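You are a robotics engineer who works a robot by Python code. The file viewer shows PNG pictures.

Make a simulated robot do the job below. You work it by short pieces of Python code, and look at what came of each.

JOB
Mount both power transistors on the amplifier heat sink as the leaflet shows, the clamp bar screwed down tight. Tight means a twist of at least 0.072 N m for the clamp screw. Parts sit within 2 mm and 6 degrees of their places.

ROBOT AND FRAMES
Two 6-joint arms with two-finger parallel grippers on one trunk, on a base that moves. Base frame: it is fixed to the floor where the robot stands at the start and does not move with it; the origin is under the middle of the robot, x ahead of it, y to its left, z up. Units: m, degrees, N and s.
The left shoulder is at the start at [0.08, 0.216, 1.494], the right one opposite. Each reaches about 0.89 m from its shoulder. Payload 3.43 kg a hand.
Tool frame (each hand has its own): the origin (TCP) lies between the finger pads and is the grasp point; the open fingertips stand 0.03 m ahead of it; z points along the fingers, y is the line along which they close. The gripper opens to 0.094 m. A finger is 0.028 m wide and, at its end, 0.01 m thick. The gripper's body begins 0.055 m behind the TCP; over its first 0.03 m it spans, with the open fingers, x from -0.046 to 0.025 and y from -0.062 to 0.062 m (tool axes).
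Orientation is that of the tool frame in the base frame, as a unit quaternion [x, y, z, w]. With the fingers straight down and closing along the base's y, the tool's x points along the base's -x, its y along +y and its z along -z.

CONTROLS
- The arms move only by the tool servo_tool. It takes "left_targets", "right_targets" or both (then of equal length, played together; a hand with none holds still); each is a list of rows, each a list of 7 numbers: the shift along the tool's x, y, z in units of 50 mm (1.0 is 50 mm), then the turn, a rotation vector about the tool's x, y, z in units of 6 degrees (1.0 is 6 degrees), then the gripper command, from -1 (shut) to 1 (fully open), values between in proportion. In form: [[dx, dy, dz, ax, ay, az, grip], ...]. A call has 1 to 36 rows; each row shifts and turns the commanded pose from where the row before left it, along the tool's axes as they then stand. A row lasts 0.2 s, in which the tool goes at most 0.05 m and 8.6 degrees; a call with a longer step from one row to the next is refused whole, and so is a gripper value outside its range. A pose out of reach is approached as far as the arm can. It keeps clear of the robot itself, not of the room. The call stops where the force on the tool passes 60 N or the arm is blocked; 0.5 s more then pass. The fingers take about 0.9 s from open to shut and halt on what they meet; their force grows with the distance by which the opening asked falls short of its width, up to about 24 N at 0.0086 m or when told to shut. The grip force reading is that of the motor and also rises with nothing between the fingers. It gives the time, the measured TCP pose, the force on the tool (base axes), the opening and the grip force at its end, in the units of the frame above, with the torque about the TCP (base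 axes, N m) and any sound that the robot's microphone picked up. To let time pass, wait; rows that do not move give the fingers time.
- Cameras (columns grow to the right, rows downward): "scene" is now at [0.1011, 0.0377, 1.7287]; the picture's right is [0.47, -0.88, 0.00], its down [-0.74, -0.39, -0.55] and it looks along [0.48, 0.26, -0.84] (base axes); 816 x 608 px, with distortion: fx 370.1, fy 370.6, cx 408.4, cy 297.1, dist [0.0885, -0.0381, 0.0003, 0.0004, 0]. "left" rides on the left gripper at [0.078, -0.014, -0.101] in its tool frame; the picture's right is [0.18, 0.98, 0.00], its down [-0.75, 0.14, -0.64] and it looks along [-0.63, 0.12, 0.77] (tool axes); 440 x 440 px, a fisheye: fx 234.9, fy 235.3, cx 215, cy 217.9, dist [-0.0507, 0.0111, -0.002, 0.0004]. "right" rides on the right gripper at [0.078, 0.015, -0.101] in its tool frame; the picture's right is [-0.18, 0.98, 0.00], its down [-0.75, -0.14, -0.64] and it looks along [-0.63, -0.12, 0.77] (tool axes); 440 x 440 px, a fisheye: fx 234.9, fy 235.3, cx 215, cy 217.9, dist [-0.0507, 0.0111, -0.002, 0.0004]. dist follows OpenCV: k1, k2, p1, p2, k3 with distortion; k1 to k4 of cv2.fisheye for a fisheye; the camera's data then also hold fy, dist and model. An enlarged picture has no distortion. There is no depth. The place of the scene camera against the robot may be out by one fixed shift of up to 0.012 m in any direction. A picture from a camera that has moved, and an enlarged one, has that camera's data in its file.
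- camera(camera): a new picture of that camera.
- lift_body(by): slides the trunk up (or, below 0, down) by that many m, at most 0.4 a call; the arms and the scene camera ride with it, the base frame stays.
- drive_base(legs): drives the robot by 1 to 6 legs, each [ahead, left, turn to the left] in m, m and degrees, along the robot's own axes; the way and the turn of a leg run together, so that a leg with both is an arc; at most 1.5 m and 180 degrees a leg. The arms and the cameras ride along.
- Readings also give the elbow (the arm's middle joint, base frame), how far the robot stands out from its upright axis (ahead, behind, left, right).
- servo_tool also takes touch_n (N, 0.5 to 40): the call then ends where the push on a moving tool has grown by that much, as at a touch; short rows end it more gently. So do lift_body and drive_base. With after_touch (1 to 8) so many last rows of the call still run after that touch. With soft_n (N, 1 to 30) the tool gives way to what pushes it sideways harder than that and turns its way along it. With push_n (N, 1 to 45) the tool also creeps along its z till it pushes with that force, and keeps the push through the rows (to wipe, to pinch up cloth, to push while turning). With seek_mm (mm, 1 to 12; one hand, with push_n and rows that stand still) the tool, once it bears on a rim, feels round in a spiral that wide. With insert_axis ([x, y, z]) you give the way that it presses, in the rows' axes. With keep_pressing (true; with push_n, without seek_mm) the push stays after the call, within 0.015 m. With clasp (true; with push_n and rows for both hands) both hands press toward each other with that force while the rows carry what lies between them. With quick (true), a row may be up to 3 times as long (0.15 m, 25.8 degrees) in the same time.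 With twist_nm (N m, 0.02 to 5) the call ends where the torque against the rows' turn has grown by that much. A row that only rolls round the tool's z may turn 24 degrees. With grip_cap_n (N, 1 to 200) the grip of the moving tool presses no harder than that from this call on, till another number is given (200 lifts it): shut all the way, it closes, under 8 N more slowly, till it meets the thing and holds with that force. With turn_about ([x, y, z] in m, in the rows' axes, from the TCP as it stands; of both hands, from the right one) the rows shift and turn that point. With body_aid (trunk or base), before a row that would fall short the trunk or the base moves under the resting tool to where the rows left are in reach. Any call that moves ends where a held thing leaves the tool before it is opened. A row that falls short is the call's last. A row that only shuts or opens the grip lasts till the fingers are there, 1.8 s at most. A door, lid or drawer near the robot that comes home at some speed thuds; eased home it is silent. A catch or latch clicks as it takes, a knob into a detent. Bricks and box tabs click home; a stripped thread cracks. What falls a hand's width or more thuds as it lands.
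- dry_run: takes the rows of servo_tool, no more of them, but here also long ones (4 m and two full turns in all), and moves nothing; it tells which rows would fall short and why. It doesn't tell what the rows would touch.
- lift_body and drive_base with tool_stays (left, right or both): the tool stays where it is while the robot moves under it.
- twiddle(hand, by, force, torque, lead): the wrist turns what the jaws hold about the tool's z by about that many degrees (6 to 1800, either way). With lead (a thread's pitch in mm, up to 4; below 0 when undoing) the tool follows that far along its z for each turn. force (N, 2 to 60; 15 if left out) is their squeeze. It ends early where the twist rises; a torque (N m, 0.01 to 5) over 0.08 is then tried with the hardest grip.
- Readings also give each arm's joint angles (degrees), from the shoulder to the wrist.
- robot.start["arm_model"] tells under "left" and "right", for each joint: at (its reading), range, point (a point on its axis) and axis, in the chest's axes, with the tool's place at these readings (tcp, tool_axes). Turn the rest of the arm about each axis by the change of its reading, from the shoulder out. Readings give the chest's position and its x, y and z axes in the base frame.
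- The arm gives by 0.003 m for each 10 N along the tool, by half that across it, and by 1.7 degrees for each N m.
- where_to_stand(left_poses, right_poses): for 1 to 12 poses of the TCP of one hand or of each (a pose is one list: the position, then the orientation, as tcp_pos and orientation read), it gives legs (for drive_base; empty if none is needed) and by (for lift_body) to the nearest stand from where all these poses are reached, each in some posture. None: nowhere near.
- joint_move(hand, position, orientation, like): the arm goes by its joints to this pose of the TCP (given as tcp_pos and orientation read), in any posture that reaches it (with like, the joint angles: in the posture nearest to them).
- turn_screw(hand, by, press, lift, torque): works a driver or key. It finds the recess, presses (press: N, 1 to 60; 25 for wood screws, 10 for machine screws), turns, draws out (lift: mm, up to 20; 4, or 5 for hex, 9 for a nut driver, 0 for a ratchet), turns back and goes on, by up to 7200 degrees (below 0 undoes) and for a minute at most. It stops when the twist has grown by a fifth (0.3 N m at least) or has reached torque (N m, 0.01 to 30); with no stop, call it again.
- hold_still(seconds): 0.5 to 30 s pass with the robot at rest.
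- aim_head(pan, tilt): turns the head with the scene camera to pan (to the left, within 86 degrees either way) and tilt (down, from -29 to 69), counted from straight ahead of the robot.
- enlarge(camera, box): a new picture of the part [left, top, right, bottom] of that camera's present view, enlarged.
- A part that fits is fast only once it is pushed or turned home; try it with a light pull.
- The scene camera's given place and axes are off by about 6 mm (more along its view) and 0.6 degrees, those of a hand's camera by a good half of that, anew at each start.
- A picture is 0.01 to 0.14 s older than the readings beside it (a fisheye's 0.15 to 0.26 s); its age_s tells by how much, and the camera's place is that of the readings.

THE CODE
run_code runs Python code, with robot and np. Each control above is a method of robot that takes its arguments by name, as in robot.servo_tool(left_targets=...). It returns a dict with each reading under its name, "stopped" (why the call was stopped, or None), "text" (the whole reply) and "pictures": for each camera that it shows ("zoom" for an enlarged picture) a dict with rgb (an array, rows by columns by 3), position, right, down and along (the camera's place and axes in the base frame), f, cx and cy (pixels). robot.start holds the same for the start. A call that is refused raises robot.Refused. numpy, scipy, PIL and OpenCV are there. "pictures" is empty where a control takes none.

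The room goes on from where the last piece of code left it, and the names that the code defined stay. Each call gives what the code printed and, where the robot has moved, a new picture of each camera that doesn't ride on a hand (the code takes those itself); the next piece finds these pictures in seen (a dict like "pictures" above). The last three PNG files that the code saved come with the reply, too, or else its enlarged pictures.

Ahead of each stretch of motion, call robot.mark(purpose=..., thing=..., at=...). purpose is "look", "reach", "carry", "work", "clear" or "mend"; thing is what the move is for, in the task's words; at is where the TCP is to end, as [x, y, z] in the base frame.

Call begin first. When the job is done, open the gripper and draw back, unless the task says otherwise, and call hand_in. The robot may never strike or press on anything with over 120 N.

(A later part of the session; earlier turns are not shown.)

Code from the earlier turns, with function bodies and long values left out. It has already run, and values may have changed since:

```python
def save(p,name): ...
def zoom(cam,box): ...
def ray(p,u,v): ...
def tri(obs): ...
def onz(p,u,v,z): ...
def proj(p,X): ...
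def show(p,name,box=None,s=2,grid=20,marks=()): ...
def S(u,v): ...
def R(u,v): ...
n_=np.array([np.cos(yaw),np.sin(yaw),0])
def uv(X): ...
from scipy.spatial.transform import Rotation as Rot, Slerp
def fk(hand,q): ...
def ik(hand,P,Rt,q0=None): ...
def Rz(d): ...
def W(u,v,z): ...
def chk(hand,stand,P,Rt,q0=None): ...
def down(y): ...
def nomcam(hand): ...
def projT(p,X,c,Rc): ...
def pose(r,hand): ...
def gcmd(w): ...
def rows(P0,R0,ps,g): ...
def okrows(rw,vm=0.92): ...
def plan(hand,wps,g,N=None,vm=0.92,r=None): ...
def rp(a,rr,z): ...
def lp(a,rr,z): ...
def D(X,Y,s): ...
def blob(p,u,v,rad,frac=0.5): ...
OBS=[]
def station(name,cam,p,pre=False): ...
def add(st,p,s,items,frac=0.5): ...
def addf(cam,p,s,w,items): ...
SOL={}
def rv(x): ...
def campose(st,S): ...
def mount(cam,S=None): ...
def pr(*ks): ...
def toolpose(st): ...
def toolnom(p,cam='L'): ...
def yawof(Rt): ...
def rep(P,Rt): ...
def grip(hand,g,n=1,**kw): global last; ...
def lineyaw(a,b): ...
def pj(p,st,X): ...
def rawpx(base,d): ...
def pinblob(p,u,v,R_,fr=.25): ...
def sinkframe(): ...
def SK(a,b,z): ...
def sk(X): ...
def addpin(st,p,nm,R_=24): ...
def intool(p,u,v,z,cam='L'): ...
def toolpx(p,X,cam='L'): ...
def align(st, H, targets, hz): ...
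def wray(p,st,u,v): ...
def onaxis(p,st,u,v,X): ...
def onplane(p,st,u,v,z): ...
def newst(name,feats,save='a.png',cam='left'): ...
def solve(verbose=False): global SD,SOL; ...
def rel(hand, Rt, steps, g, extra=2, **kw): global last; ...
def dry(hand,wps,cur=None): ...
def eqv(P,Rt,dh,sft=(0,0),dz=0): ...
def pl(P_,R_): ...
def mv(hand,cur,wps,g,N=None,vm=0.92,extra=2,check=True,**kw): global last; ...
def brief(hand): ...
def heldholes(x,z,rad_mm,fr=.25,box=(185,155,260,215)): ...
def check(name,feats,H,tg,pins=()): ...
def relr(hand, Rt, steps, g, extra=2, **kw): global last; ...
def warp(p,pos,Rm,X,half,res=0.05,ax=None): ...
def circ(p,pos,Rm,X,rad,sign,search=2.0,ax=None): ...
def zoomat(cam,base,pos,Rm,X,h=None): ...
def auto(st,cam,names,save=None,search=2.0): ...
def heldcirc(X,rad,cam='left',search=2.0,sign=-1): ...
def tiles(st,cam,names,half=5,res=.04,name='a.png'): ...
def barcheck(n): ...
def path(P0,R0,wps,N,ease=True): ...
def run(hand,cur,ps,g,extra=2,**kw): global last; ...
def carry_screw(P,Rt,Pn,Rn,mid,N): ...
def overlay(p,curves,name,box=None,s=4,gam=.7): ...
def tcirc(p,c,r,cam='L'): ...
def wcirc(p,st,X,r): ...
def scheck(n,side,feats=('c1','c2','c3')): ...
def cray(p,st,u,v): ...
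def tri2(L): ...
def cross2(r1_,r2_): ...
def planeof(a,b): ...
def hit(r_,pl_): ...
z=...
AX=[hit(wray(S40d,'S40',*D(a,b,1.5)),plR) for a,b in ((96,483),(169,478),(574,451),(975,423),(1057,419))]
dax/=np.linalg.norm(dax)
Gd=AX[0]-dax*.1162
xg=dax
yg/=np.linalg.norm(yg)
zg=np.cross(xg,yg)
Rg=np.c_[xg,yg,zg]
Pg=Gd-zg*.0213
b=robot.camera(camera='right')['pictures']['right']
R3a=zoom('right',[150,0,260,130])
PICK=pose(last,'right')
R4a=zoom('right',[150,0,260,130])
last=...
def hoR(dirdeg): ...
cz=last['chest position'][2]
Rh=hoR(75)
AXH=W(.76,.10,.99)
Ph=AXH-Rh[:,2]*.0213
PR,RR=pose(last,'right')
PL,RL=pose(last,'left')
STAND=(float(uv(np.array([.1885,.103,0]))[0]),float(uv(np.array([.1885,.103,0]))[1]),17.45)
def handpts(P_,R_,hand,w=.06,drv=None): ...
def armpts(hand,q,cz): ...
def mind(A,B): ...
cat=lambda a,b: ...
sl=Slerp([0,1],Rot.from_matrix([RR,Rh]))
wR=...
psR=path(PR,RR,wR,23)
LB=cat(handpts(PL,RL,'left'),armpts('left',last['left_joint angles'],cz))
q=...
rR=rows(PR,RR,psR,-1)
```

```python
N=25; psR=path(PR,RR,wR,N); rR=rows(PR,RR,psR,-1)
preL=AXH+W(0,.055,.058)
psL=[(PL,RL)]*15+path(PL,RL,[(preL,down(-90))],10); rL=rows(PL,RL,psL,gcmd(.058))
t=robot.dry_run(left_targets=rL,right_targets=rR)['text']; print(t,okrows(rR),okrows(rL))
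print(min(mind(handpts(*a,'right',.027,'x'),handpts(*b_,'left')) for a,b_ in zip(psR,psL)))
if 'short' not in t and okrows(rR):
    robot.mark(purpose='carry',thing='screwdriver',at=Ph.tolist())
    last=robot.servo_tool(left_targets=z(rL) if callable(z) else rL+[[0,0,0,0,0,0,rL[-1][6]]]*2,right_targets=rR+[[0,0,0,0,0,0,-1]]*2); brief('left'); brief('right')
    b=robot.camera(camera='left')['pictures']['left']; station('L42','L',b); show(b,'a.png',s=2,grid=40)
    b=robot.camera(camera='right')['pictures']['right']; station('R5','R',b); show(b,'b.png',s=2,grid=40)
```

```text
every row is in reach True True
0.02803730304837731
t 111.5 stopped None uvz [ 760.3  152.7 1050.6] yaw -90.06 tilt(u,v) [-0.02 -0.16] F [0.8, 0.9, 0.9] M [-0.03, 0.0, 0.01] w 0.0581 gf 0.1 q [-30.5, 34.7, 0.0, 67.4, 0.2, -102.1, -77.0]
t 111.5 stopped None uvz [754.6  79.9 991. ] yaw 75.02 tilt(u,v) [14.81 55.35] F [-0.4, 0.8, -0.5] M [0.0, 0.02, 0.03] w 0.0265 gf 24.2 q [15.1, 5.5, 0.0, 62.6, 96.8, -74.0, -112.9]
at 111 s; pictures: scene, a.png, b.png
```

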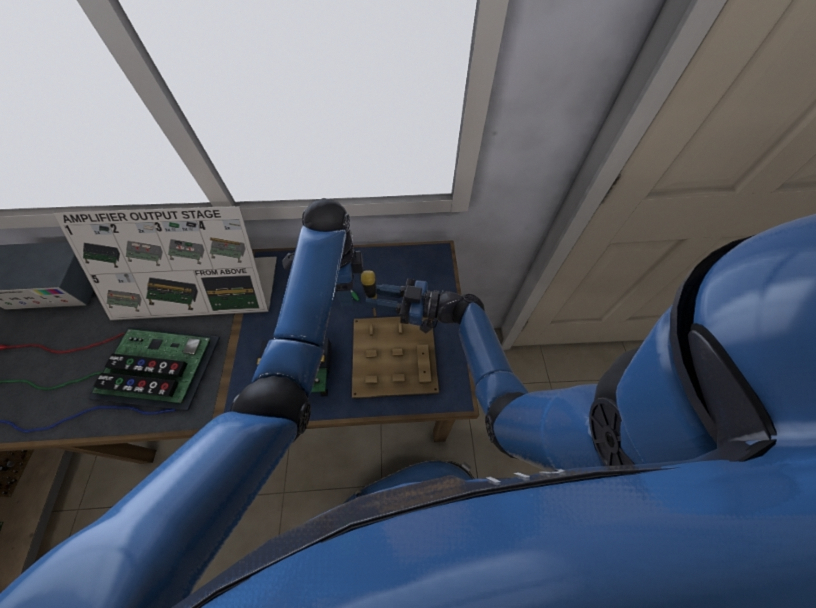

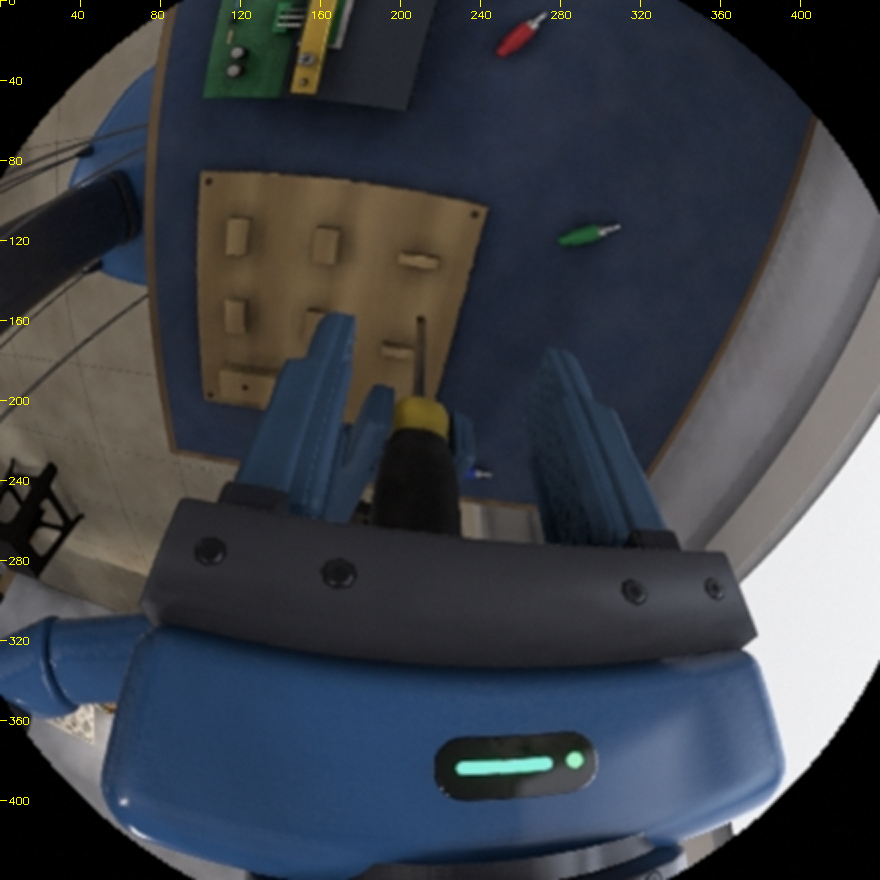

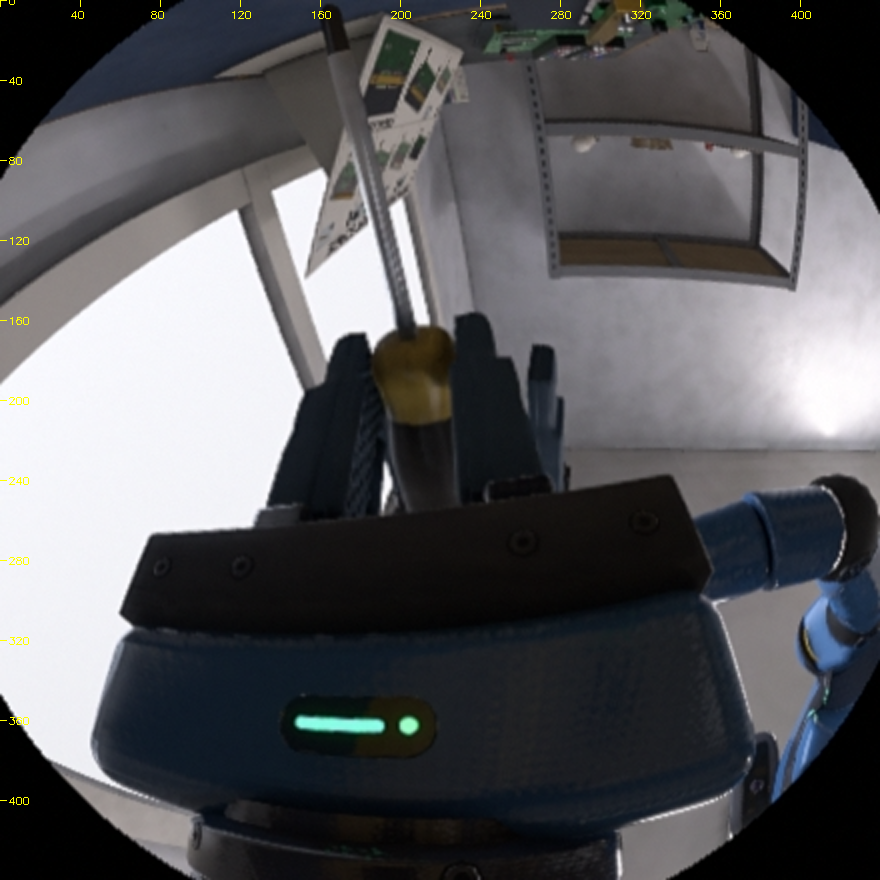

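```python
auto('L42','left',['tNL','tFL','tNR','c3','c4'],None,search=3)
b=newst('S42',['tNL','tFL','tNR'],'c.png','scene'); solve()
L42a=zoom('left',[155,150,270,268]); S42=zoom('scene',[335,262,410,335]); R5b=zoom('right',[150,0,260,130])
Pr,Rr=toolpose('R5'); tipw=Pr+Rr@[.1145,0,.0213]; buttw=Pr+Rr@[-.0905,0,.0213]; print(uv(tipw),uv(buttw))
mk=[buttw+(tipw-buttw)*t for t in (0,.2,.35,.5,.92,1)]
show(L42a,'a.png',s=2.4,grid=40,marks=[pj(L42a,'L42',X)[0] for X in mk]); show(S42,'b.png',s=1.5,grid=50,marks=[pj(S42,'S42',X)[0] for X in mk])
```

```text
rms 0.46 bad []
[0.7589 0.1007 0.8763] [0.7587 0.1    1.0813]
at 111 s; pictures: c.png, a.png, b.png
```

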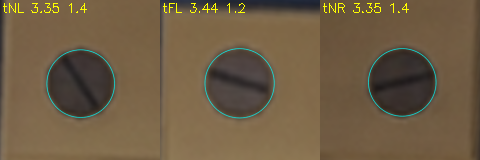

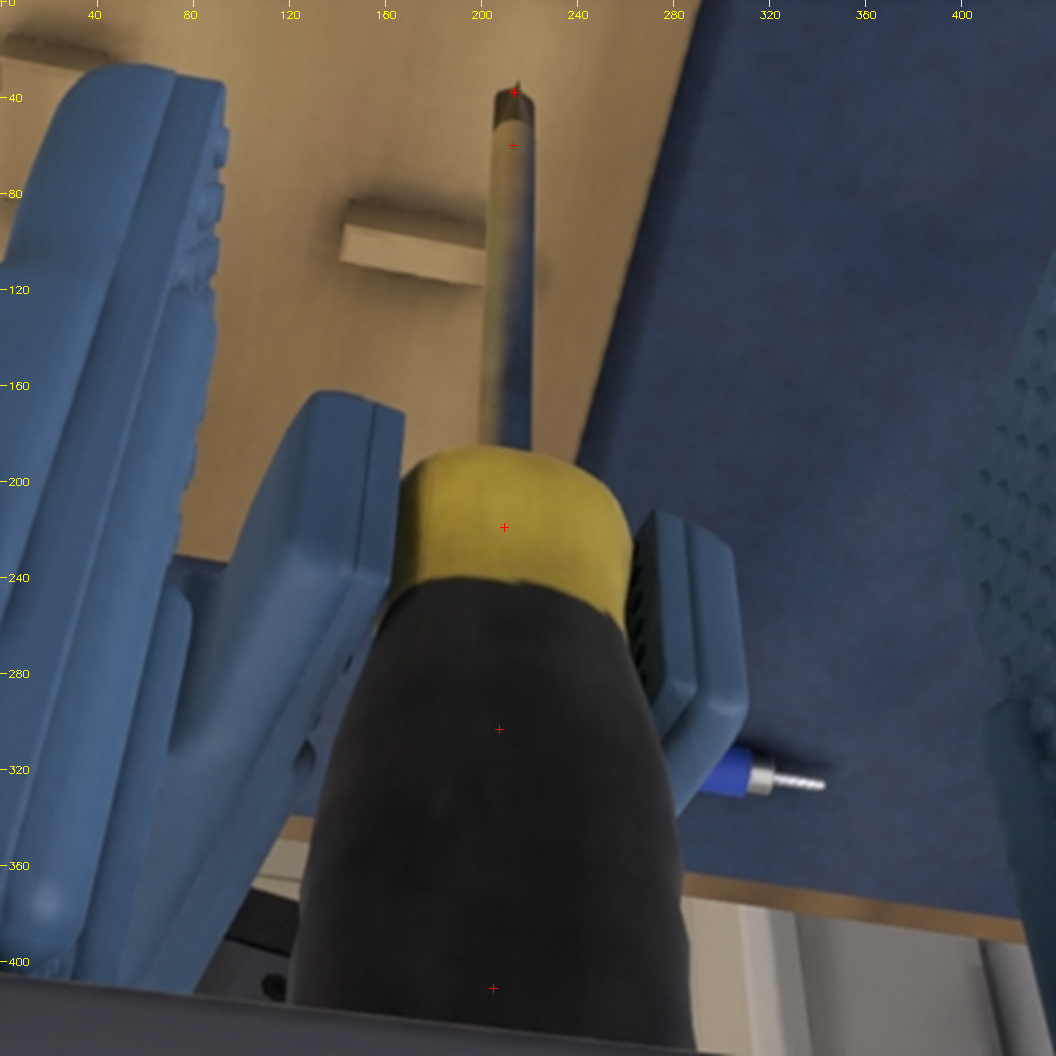

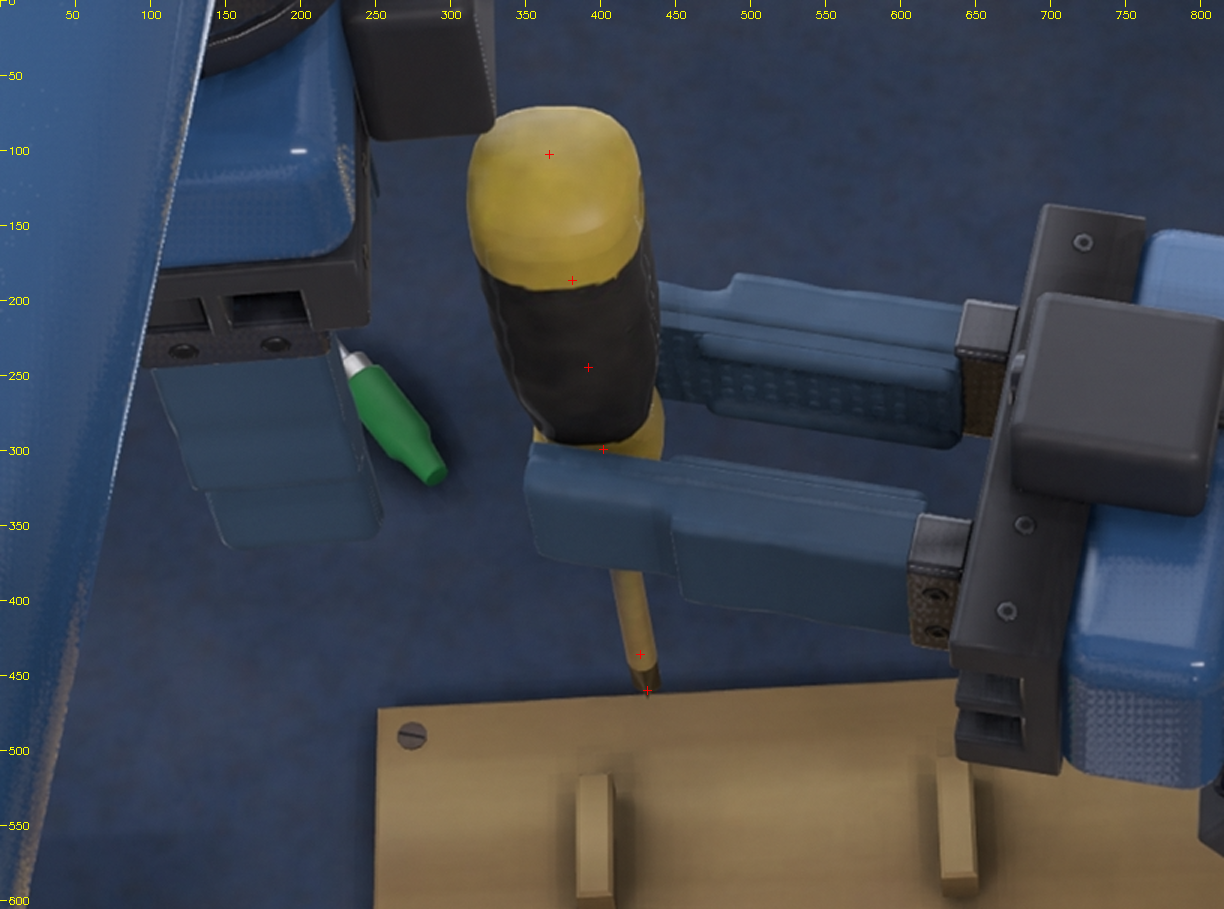

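```python
buttw=buttw+W(-.0002,.0003,0); az=(tipw-buttw)/np.linalg.norm(tipw-buttw)
xx=W(np.cos(np.radians(75)),np.sin(np.radians(75)),0); xx-=az*(xx@az); xx/=np.linalg.norm(xx); RLg=np.c_[xx,np.cross(az,xx),az]; PLg=buttw+az*.036; print(rep(PLg,RLg))
robot.mark(purpose='reach',thing='screwdriver',at=PLg.tolist())
mv('left',toolpose('L42'),[(PLg+xx*.025+[0,0,.002],Rz(5)@RLg),(PLg,RLg)],gcmd(.052),N=5)
def drvcheck(n):
    b=newst('L'+n,['tNL','tFL'],None); solve(); P,Rt=toolpose('L'+n); print(rep(P,Rt))
    Pr,Rr=toolnom(robot.camera(camera='right')['pictures']['right'],'R')
    print('butt,tip in left tool',(Rt.T@(buttw-P)*1000).round(2),(Rt.T@(tipw-P)*1000).round(2))
    La=zoom('left',[160,105,290,270]); Sa=zoom('scene',[335,262,410,335])
    ax_=[np.array([0,0,s]) for s in (-20,0,20,40,70,100,153,169)]
    show(La,'a.png',s=2.4,grid=40,marks=[toolpx(La,X) for X in ax_]); show(Sa,'b.png',s=1.5,grid=50,marks=[pj(Sa,'S42',P+Rt@X/1000)[0] for X in ax_]); return P,Rt,La,Sa
P,Rt,La,Sa=drvcheck('43')
```

```text
uvz [ 758.6  100.4 1045.3] yaw -105.00 tilt(u,v) [0.1 0.1]
t 112.9 stopped None uvz [ 761.   101.1 1045.9] yaw -104.93 tilt(u,v) [0.34 0.33] F [-0.4, 0.2, 0.2] M [0.0, 0.0, 0.0] w 0.0523 gf 0.1 q [-35.7, 37.5, 0.0, 61.8, -0.4, -99.1, -86.6]
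rms 0.46 bad []
uvz [ 760.   100.5 1045.3] yaw -104.80 tilt(u,v) [0.25 0.33]
butt,tip in left tool [ -0.28  -1.28 -36.01] [ -1.23  -1.59 168.99]
at 113 s; pictures: scene, a.png, b.png
```

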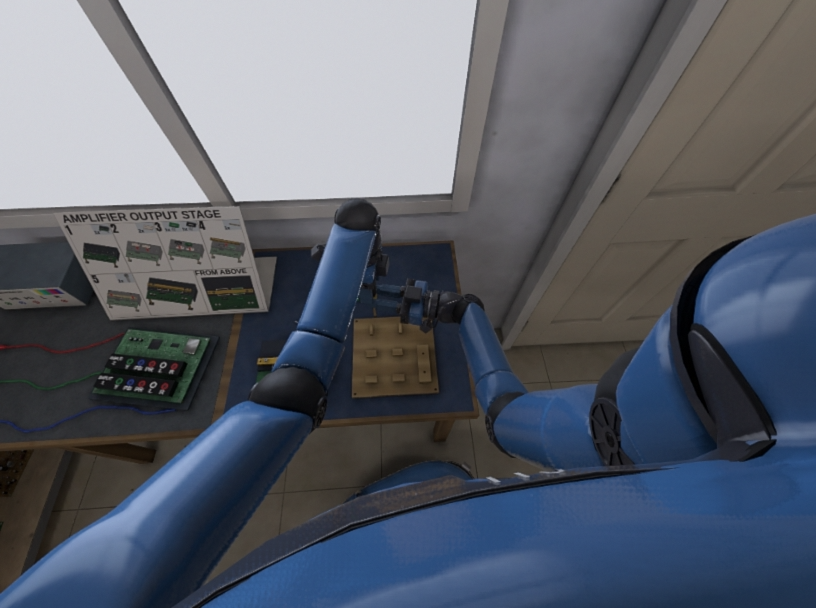

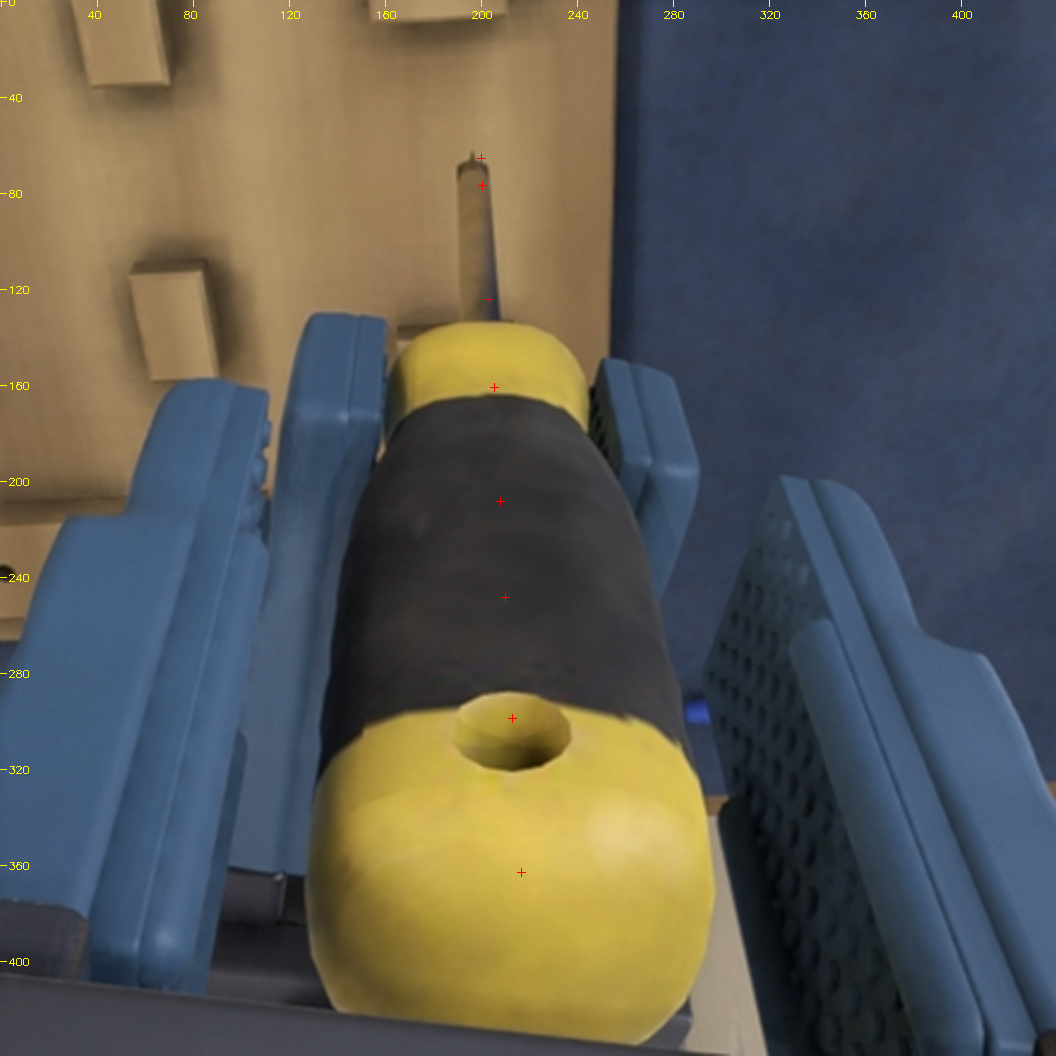

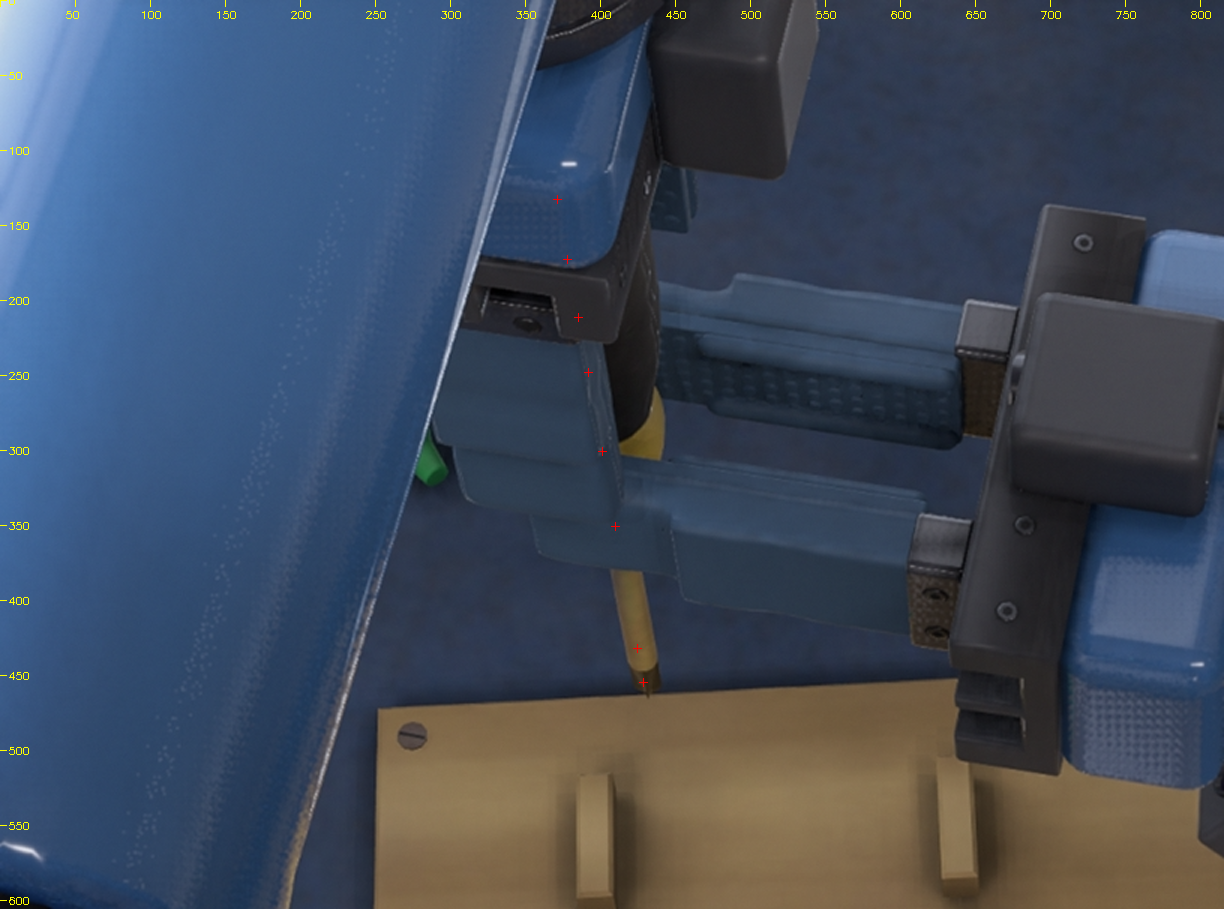

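```python
last=robot.servo_tool(left_targets=[[-.4/50,-1.2/50,0,0,-.2/6,0,gcmd(.046)],[0,0,0,0,0,0,-1]],grip_cap_n=200); brief('left'); print(last['right_wrist_force'])
HO_L=pose(last,'left'); HO_R=pose(last,'right')
if .029<last['left_gripper_width']<.037:
    Pr,Rr=pose(last,'right'); back=Pr-Rr[:,2]*.10+W(0,-.02,0)
    robot.mark(purpose='clear',thing='screwdriver',at=back.tolist())
    grip('right',gcmd(.048))
    mv('right',(Pr,Rr),[(Pr-Rr[:,2]*.04,Rr),(back,Rr)],gcmd(.048),N=6); brief('left')
    P,Rt,La,Sa=drvcheck('44')
```

```text
t 114.0 stopped None uvz [ 760.   101.5 1047.2] yaw -104.69 tilt(u,v) [0.24 0.27] F [-0.2, -0.4, 0.6] M [-0.01, 0.0, 0.0] w 0.0331 gf 24.1 q [-35.7, 37.1, 0.0, 62.4, -0.3, -99.3, -86.6]
[-0.7, -0.1, -1.6]
t 115.0 stopped None uvz [753.5  79.5 991.4] yaw 74.96 tilt(u,v) [14.87 55.33] F [0.1, 0.1, -1.1] M [0.01, -0.01, 0.02] w 0.0476 gf 0.2 q [15.1, 5.5, 0.0, 62.6, 96.7, -73.9, -112.8]
t 116.7 stopped None uvz [729.4 -38.8 988.8] yaw 74.96 tilt(u,v) [14.87 55.33] F [-0.6, 0.3, -0.3] M [-0.01, -0.03, 0.01] w 0.0476 gf 0.1 q [35.1, 3.9, 0.0, 64.3, 89.1, -92.5, -111.8]
t 116.7 stopped None uvz [ 758.1  101.6 1044.2] yaw -104.69 tilt(u,v) [0.24 0.27] F [-0.2, 0.9, -0.2] M [0.02, 0.0, -0.03] w 0.0331 gf 23.3 q [-35.8, 37.0, 0.0, 62.5, -0.4, -99.3, -86.5]
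rms 0.46 bad []
uvz [ 758.7  100.8 1045. ] yaw -104.75 tilt(u,v) [0.27 0.2 ]
butt,tip in left tool [ -0.38   0.13 -36.26] [ -0.87  -0.37 168.74]
at 117 s; pictures: scene, a.png, b.png
```

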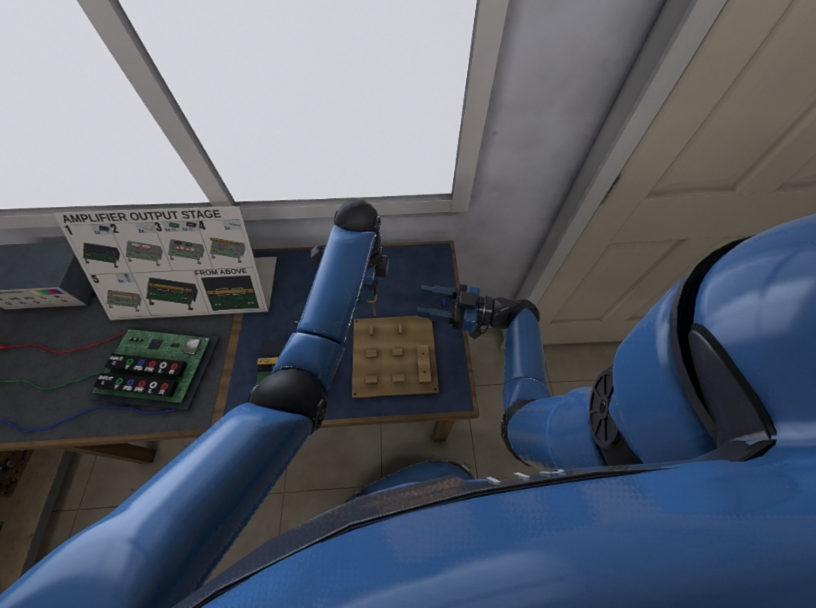

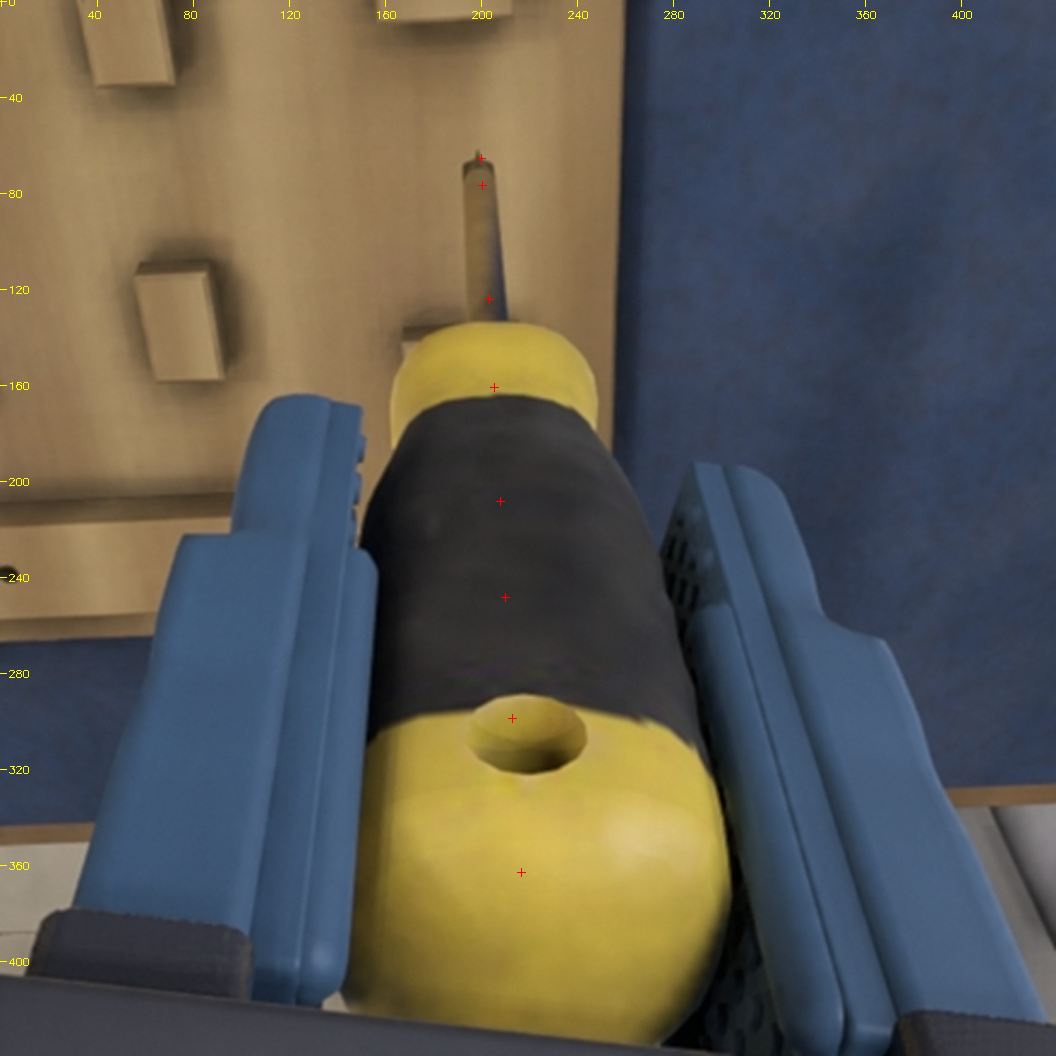

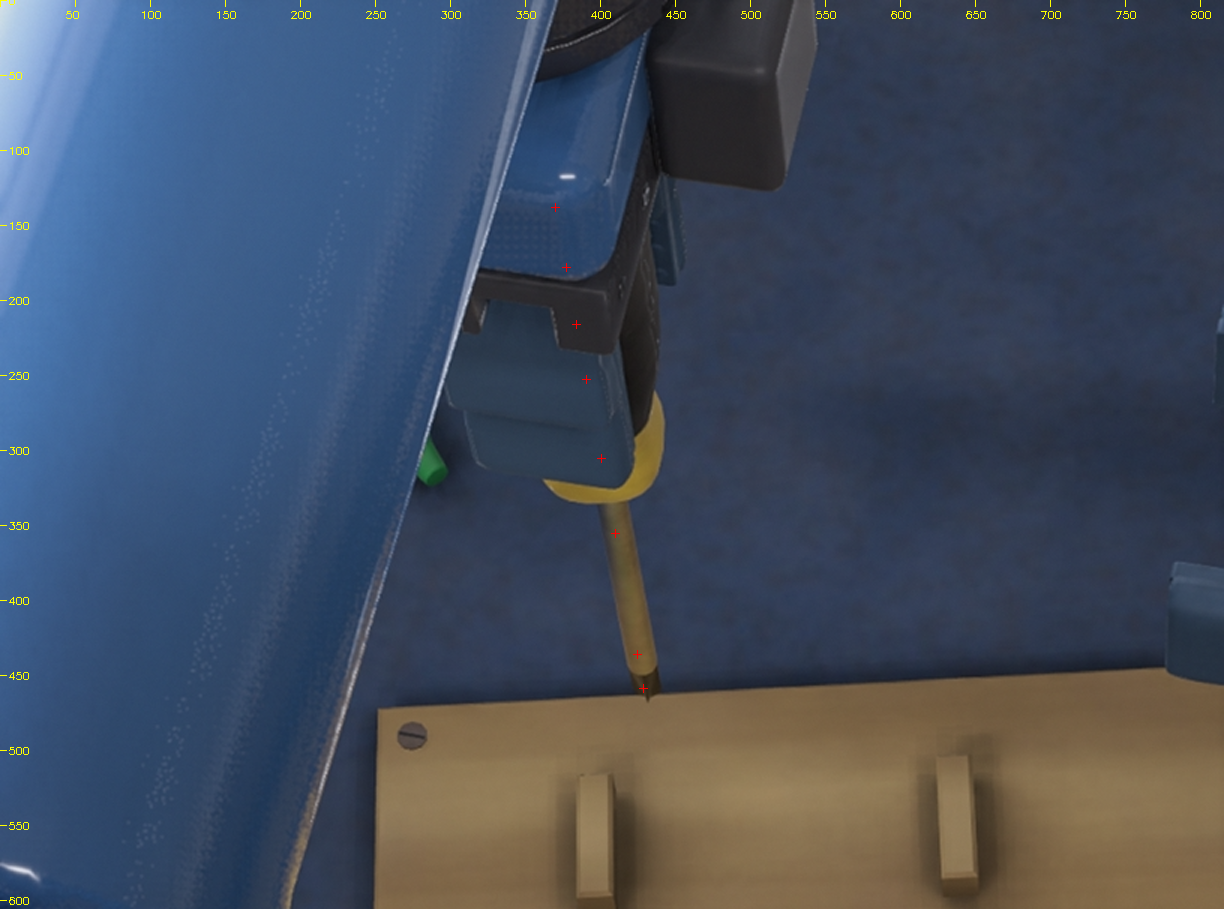

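```python
DT=np.array([-.9,-.5,169.])
P,Rt=toolpose('L44'); C,Rs,ys=sinkframe(); Rn=down(ys)
Pn=SK(0,-59.2,30.5)-Rn@DT/1000; print(chk('left',STAND+(cz,),Pn,Rn),chk('left',STAND+(cz,),Pn+W(0,.118,.003),Rn))
robot.mark(purpose='carry',thing='screwdriver',at=Pn.tolist())
mv('left',(P,Rt),[(W(.715,.18,1.051),down(-55)),(Pn+W(.008,-.012,.003),down(-12)),(Pn,Rn)],-1,N=15)
b=newst('L45',['c1','c2','c3','c4','tNL','tFL'],'c.png'); solve(); P,Rt=toolpose('L45'); print(rep(P,Rt),'tip',sk(P+Rt@DT/1000))
La=zoom('left',[180,100,252,172]); show(La,'a.png',s=2.2,grid=0,marks=[toolpx(La,DT),pj(La,'L45',SK(0,-59.2,24.3))[0]])
Sa=zoom('scene',[295,325,345,375]); show(Sa,'b.png',s=1.3,grid=0,marks=[pj(Sa,'S42',P+Rt@DT/1000)[0],pj(Sa,'S42',SK(0,-59.2,24.3))[0]])
```

```text
(array([ -20.2254,   16.37  ,    0.    ,   96.    ,    0.0103, -112.3788,
          0.9922]), np.float64(7.884234007266745e-09)) (array([  -5.2218,   17.9943,    0.    ,   94.1795,    0.0075, -112.1847,
        -14.0125]), np.float64(8.004454151327205e-13))
t 120.2 stopped None uvz [ 666.3  257.8 1045.7] yaw -1.83 tilt(u,v) [ 0.06 -0.36] F [-0.6, 0.3, -1.0] M [-0.02, 0.03, 0.03] w 0.0331 gf 23.8 q [-19.9, 16.6, 0.0, 95.6, 0.3, -112.2, 0.8]
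rms 0.51 bad [('L45', 'c3', [-0.8, 2.8]), ('L45', 'c4', [-1.5, 3.5])]
uvz [ 665.7  257.7 1044.6] yaw -1.57 tilt(u,v) [ 0.05 -0.3 ] tip [  0.3816 -59.1473  29.2251]
at 120 s; pictures: scene, c.png, a.png, b.png
```

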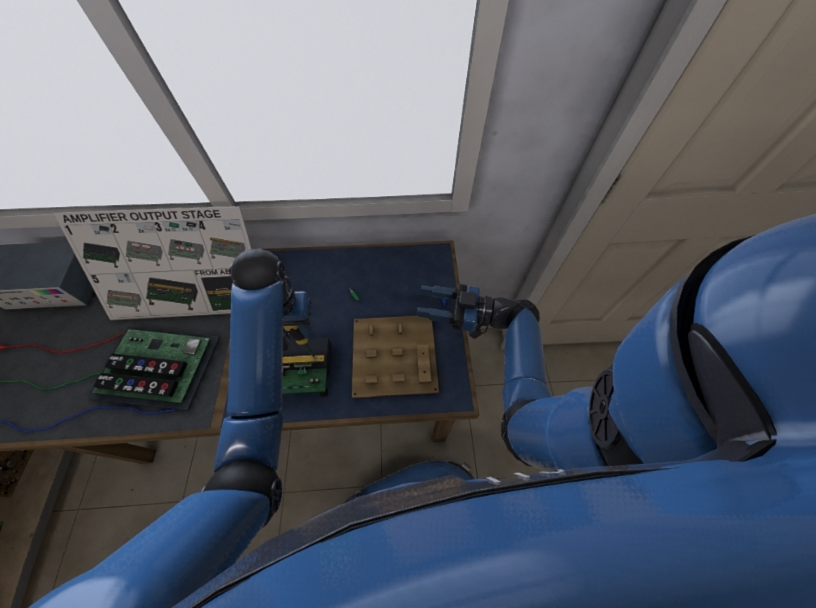

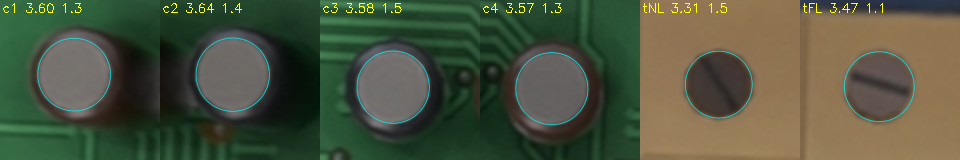

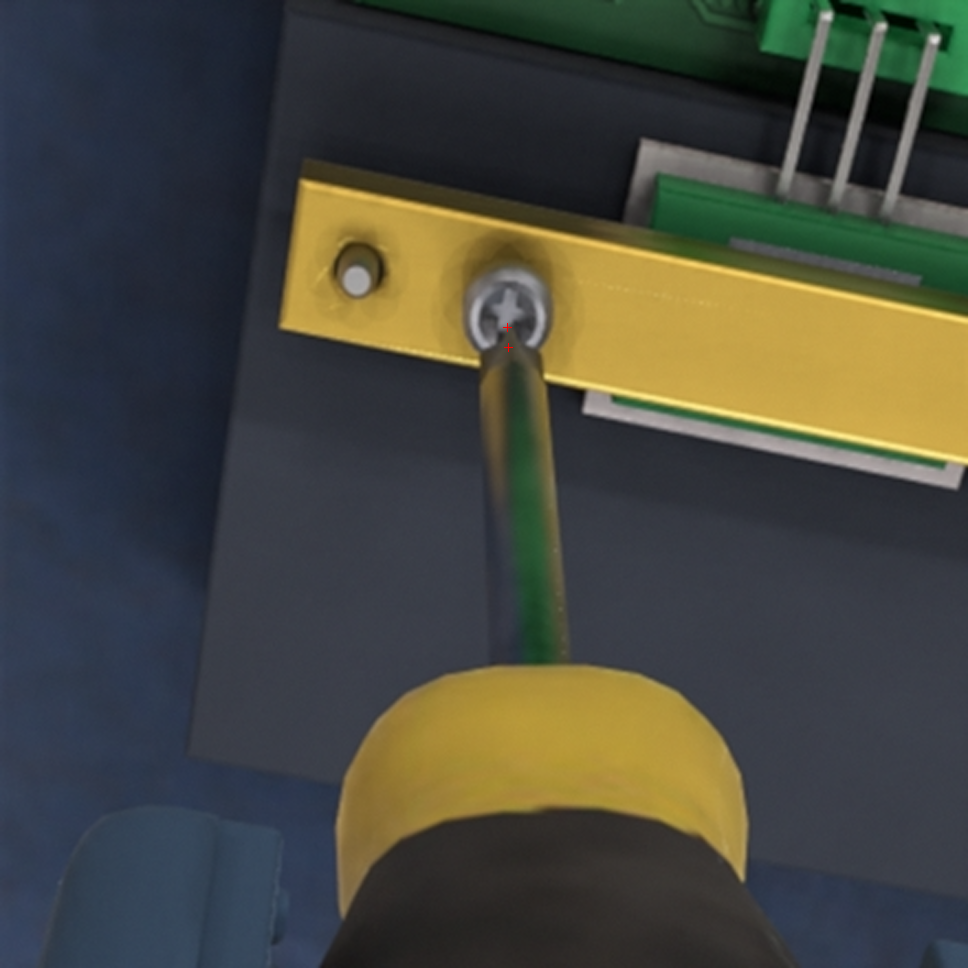

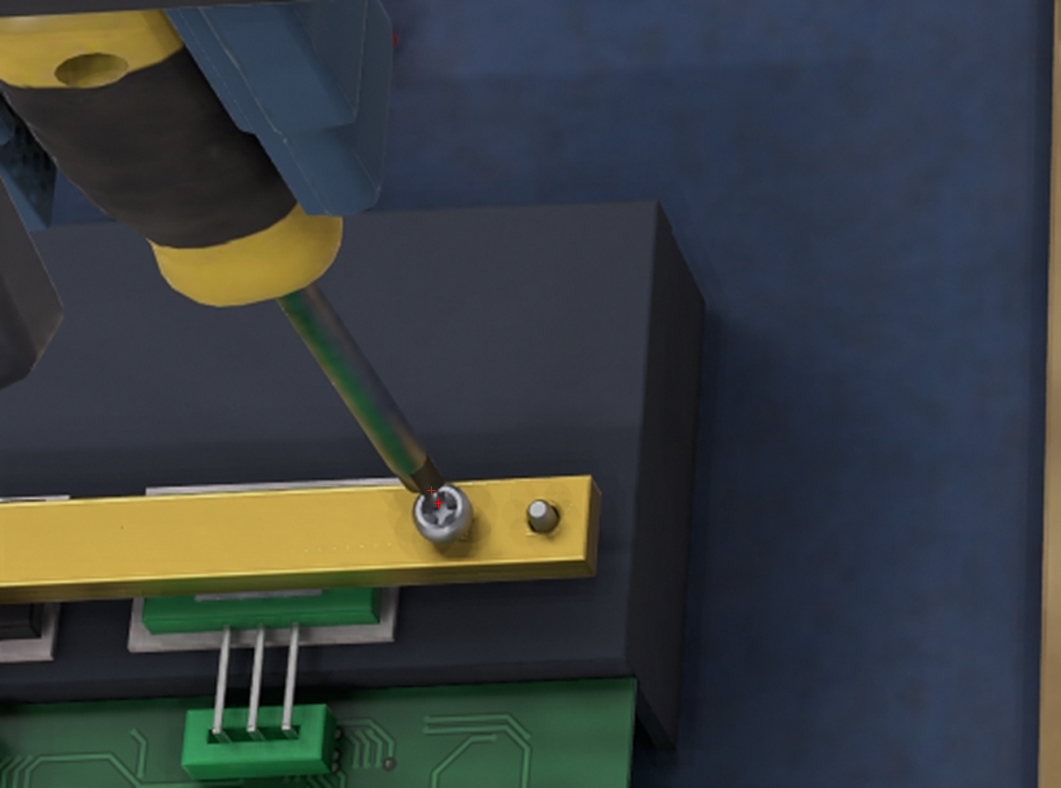

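```python
OBS[:]=[o for o in OBS if not(o[0]=='L45' and o[1][0]=='t')]; solve()
robot.mark(purpose='work',thing='clamp screw',at=(P+[0,0,-.011]).tolist())
last=robot.turn_screw(hand='left',by=1440,press=10,lift=4,torque=0.08); print(last['text']); brief('left')
Sa=zoom('scene',[295,325,345,375]); show(Sa,'b.png',s=1.3,grid=0,marks=[pj(Sa,'S42',SK(0,-59.2,z_))[0] for z_ in (24.3,20)])
La=zoom('left',[180,100,252,172]); show(La,'a.png',s=2.2,grid=0,marks=[toolpx(La,DT)])
```

```text
rms 0.47 bad []
time: 174.6
left_tcp_pos: [0.5735, 0.4254, 1.041]
left_orientation: [0.83, 0.558, 0.002, -0.002]
left_wrist_force: [0.3, -0.2, -1.4]
left_moment: [0.01, -0.02, 0.0]
left_gripper_width: 0.0331
left_grip_force: 23.9
left_joint angles: [-20.4, 16.3, 0.0, 95.5, -0.2, -111.6, -124.8]
left_elbow: [0.273, 0.3558, 1.1655]
right_tcp_pos: [0.7132, 0.1575, 0.9887]
right_orientation: [0.503, -0.498, -0.502, -0.498]
right_wrist_force: [0.1, -0.5, 0.3]
right_moment: [0.01, -0.02, -0.01]
right_gripper_width: 0.0476
right_grip_force: 0.1
right_joint angles: [35.1, 3.9, 0.0, 64.4, 89.1, -92.5, -111.7]
right_elbow: [0.4337, -0.0353, 1.141]
trunk travel left (down, up): [-0.833, 0.007]
robot x, y, heading: [0.1831, 0.1049, 33.1]
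stands out: [0.579, 0.406, 0.382, 0.471]
chest position: [0.1881, 0.1036, 1.5016]
chest axes: [[0.8392, 0.5438, -0.0006], [-0.5438, 0.8392, 0.0001], [0.0006, 0.0002, 1.0]]
head pan, tilt: [-22.0, 59.9]
turned: 608.0
t 174.6 stopped None uvz [ 666.3  256.7 1041. ] yaw -127.67 tilt(u,v) [0.15 0.29] F [0.3, -0.2, -1.4] M [0.01, -0.02, 0.0] w 0.0331 gf 23.9 q [-20.4, 16.3, 0.0, 95.5, -0.2, -111.6, -124.8]
  >> turned: 608.0
at 175 s; pictures: scene, b.png, a.png
```

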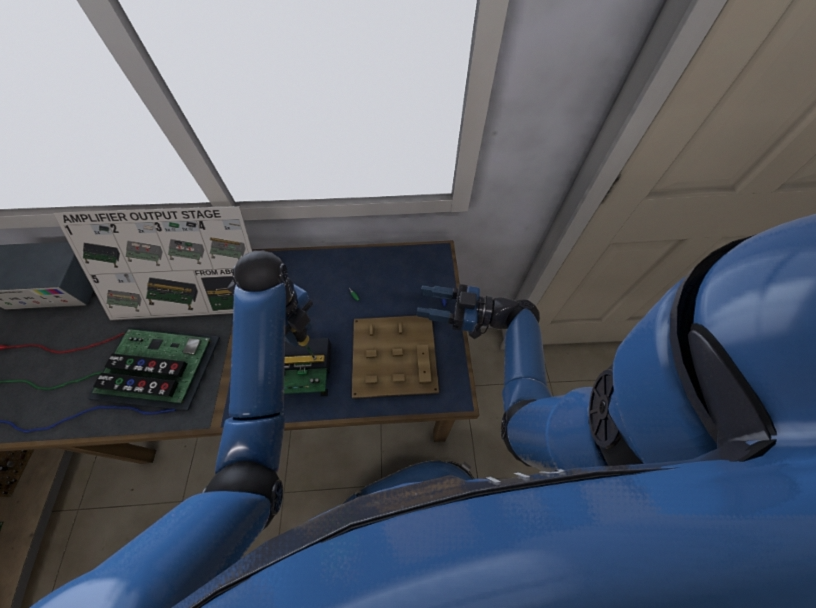

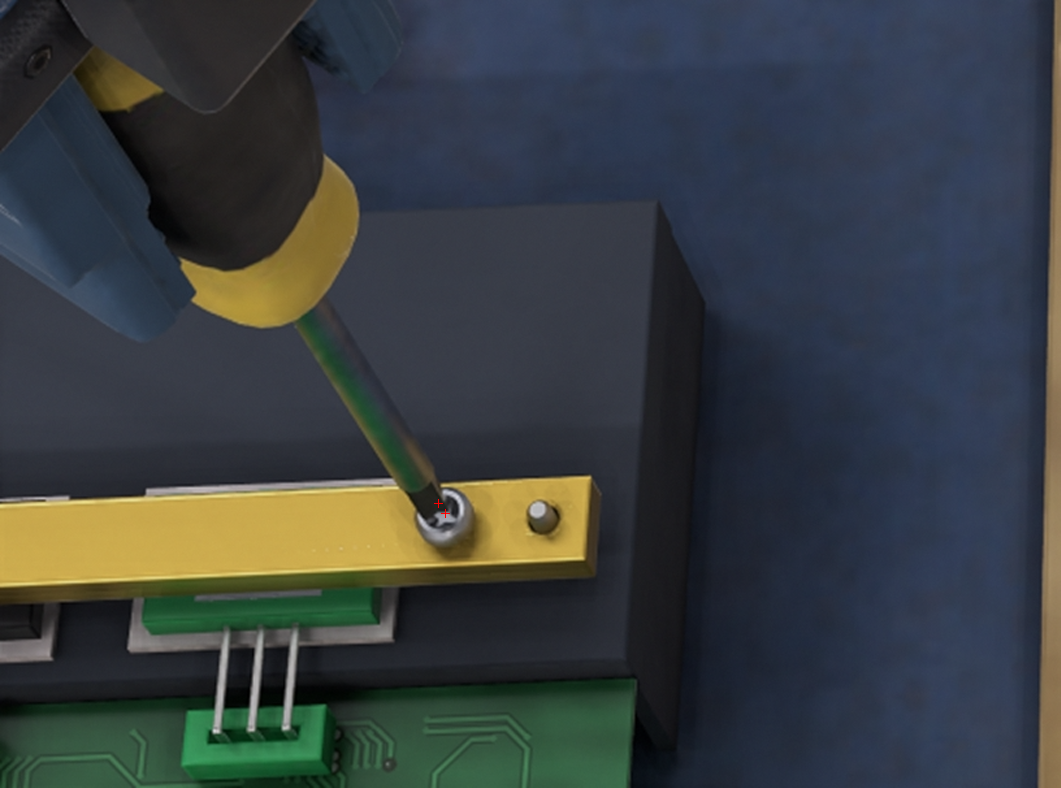

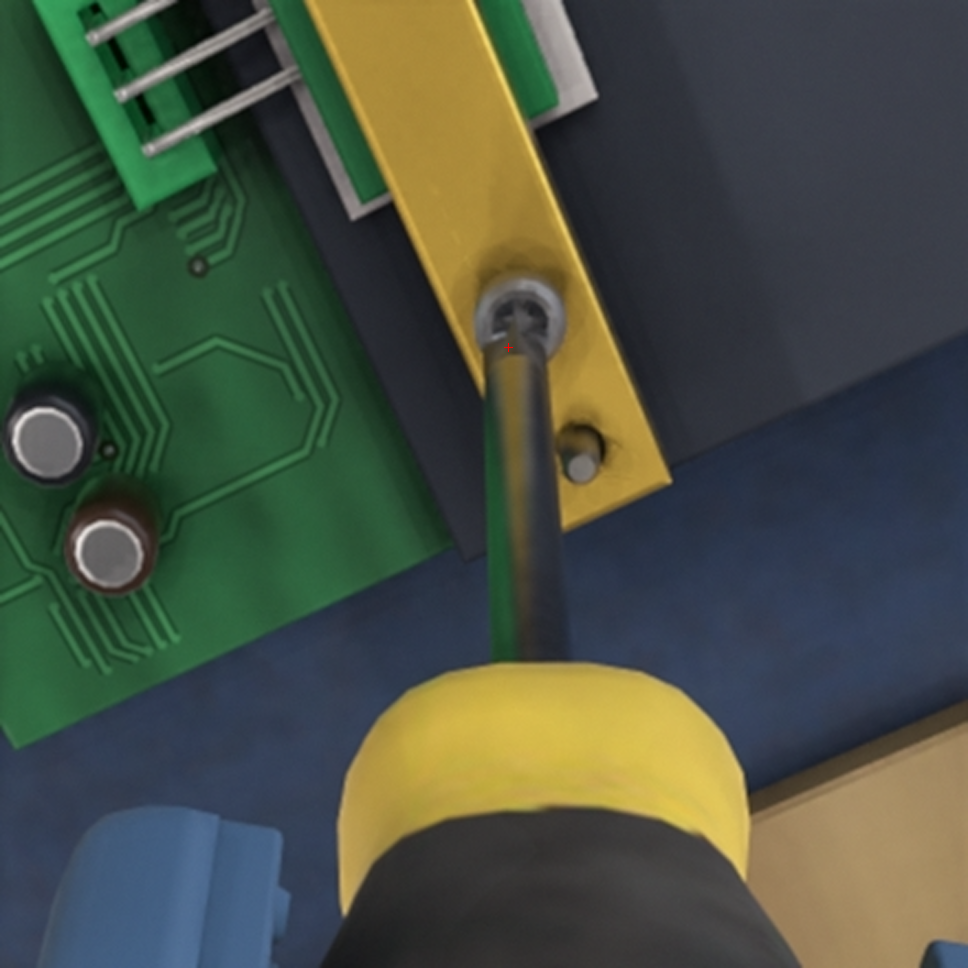

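```python
SaPrev=Sa; TURN={'R':608,'L':0}
def headpos(side,z,st):
    b=robot.camera(camera='scene')['pictures']['scene']; pos,Rm=campose(st,SOL); X=SK(0,59 if side=='L' else -59,z)
    return zoomat('scene',b,pos,Rm,X,h=14)
last=robot.turn_screw(hand='left',by=1150,press=10,lift=4,torque=0.08); brief('left'); TURN['R']+=last.get('turned',0); print(TURN)
Sa=zoom('scene',[295,325,345,375]); show(np.hstack([SaPrev['rgb'][320:470,250:480],Sa['rgb'][320:470,250:480]]),'b.png',s=2.6,grid=20)
La=zoom('left',[180,100,252,172]); show(La,'a.png',s=1.6,grid=0,marks=[toolpx(La,DT)])
```

```text
t 225.8 stopped None uvz [ 665.9  257.7 1040.7] yaw -107.61 tilt(u,v) [0.15 0.21] F [0.1, 0.3, 0.1] M [0.01, -0.01, -0.02] w 0.0331 gf 24.2 q [-20.3, 16.1, 0.0, 95.3, -0.1, -111.2, -104.8]
  >> turned: 912.0
{'R': 1520.0, 'L': 0}
at 226 s; pictures: scene, b.png, a.png
```

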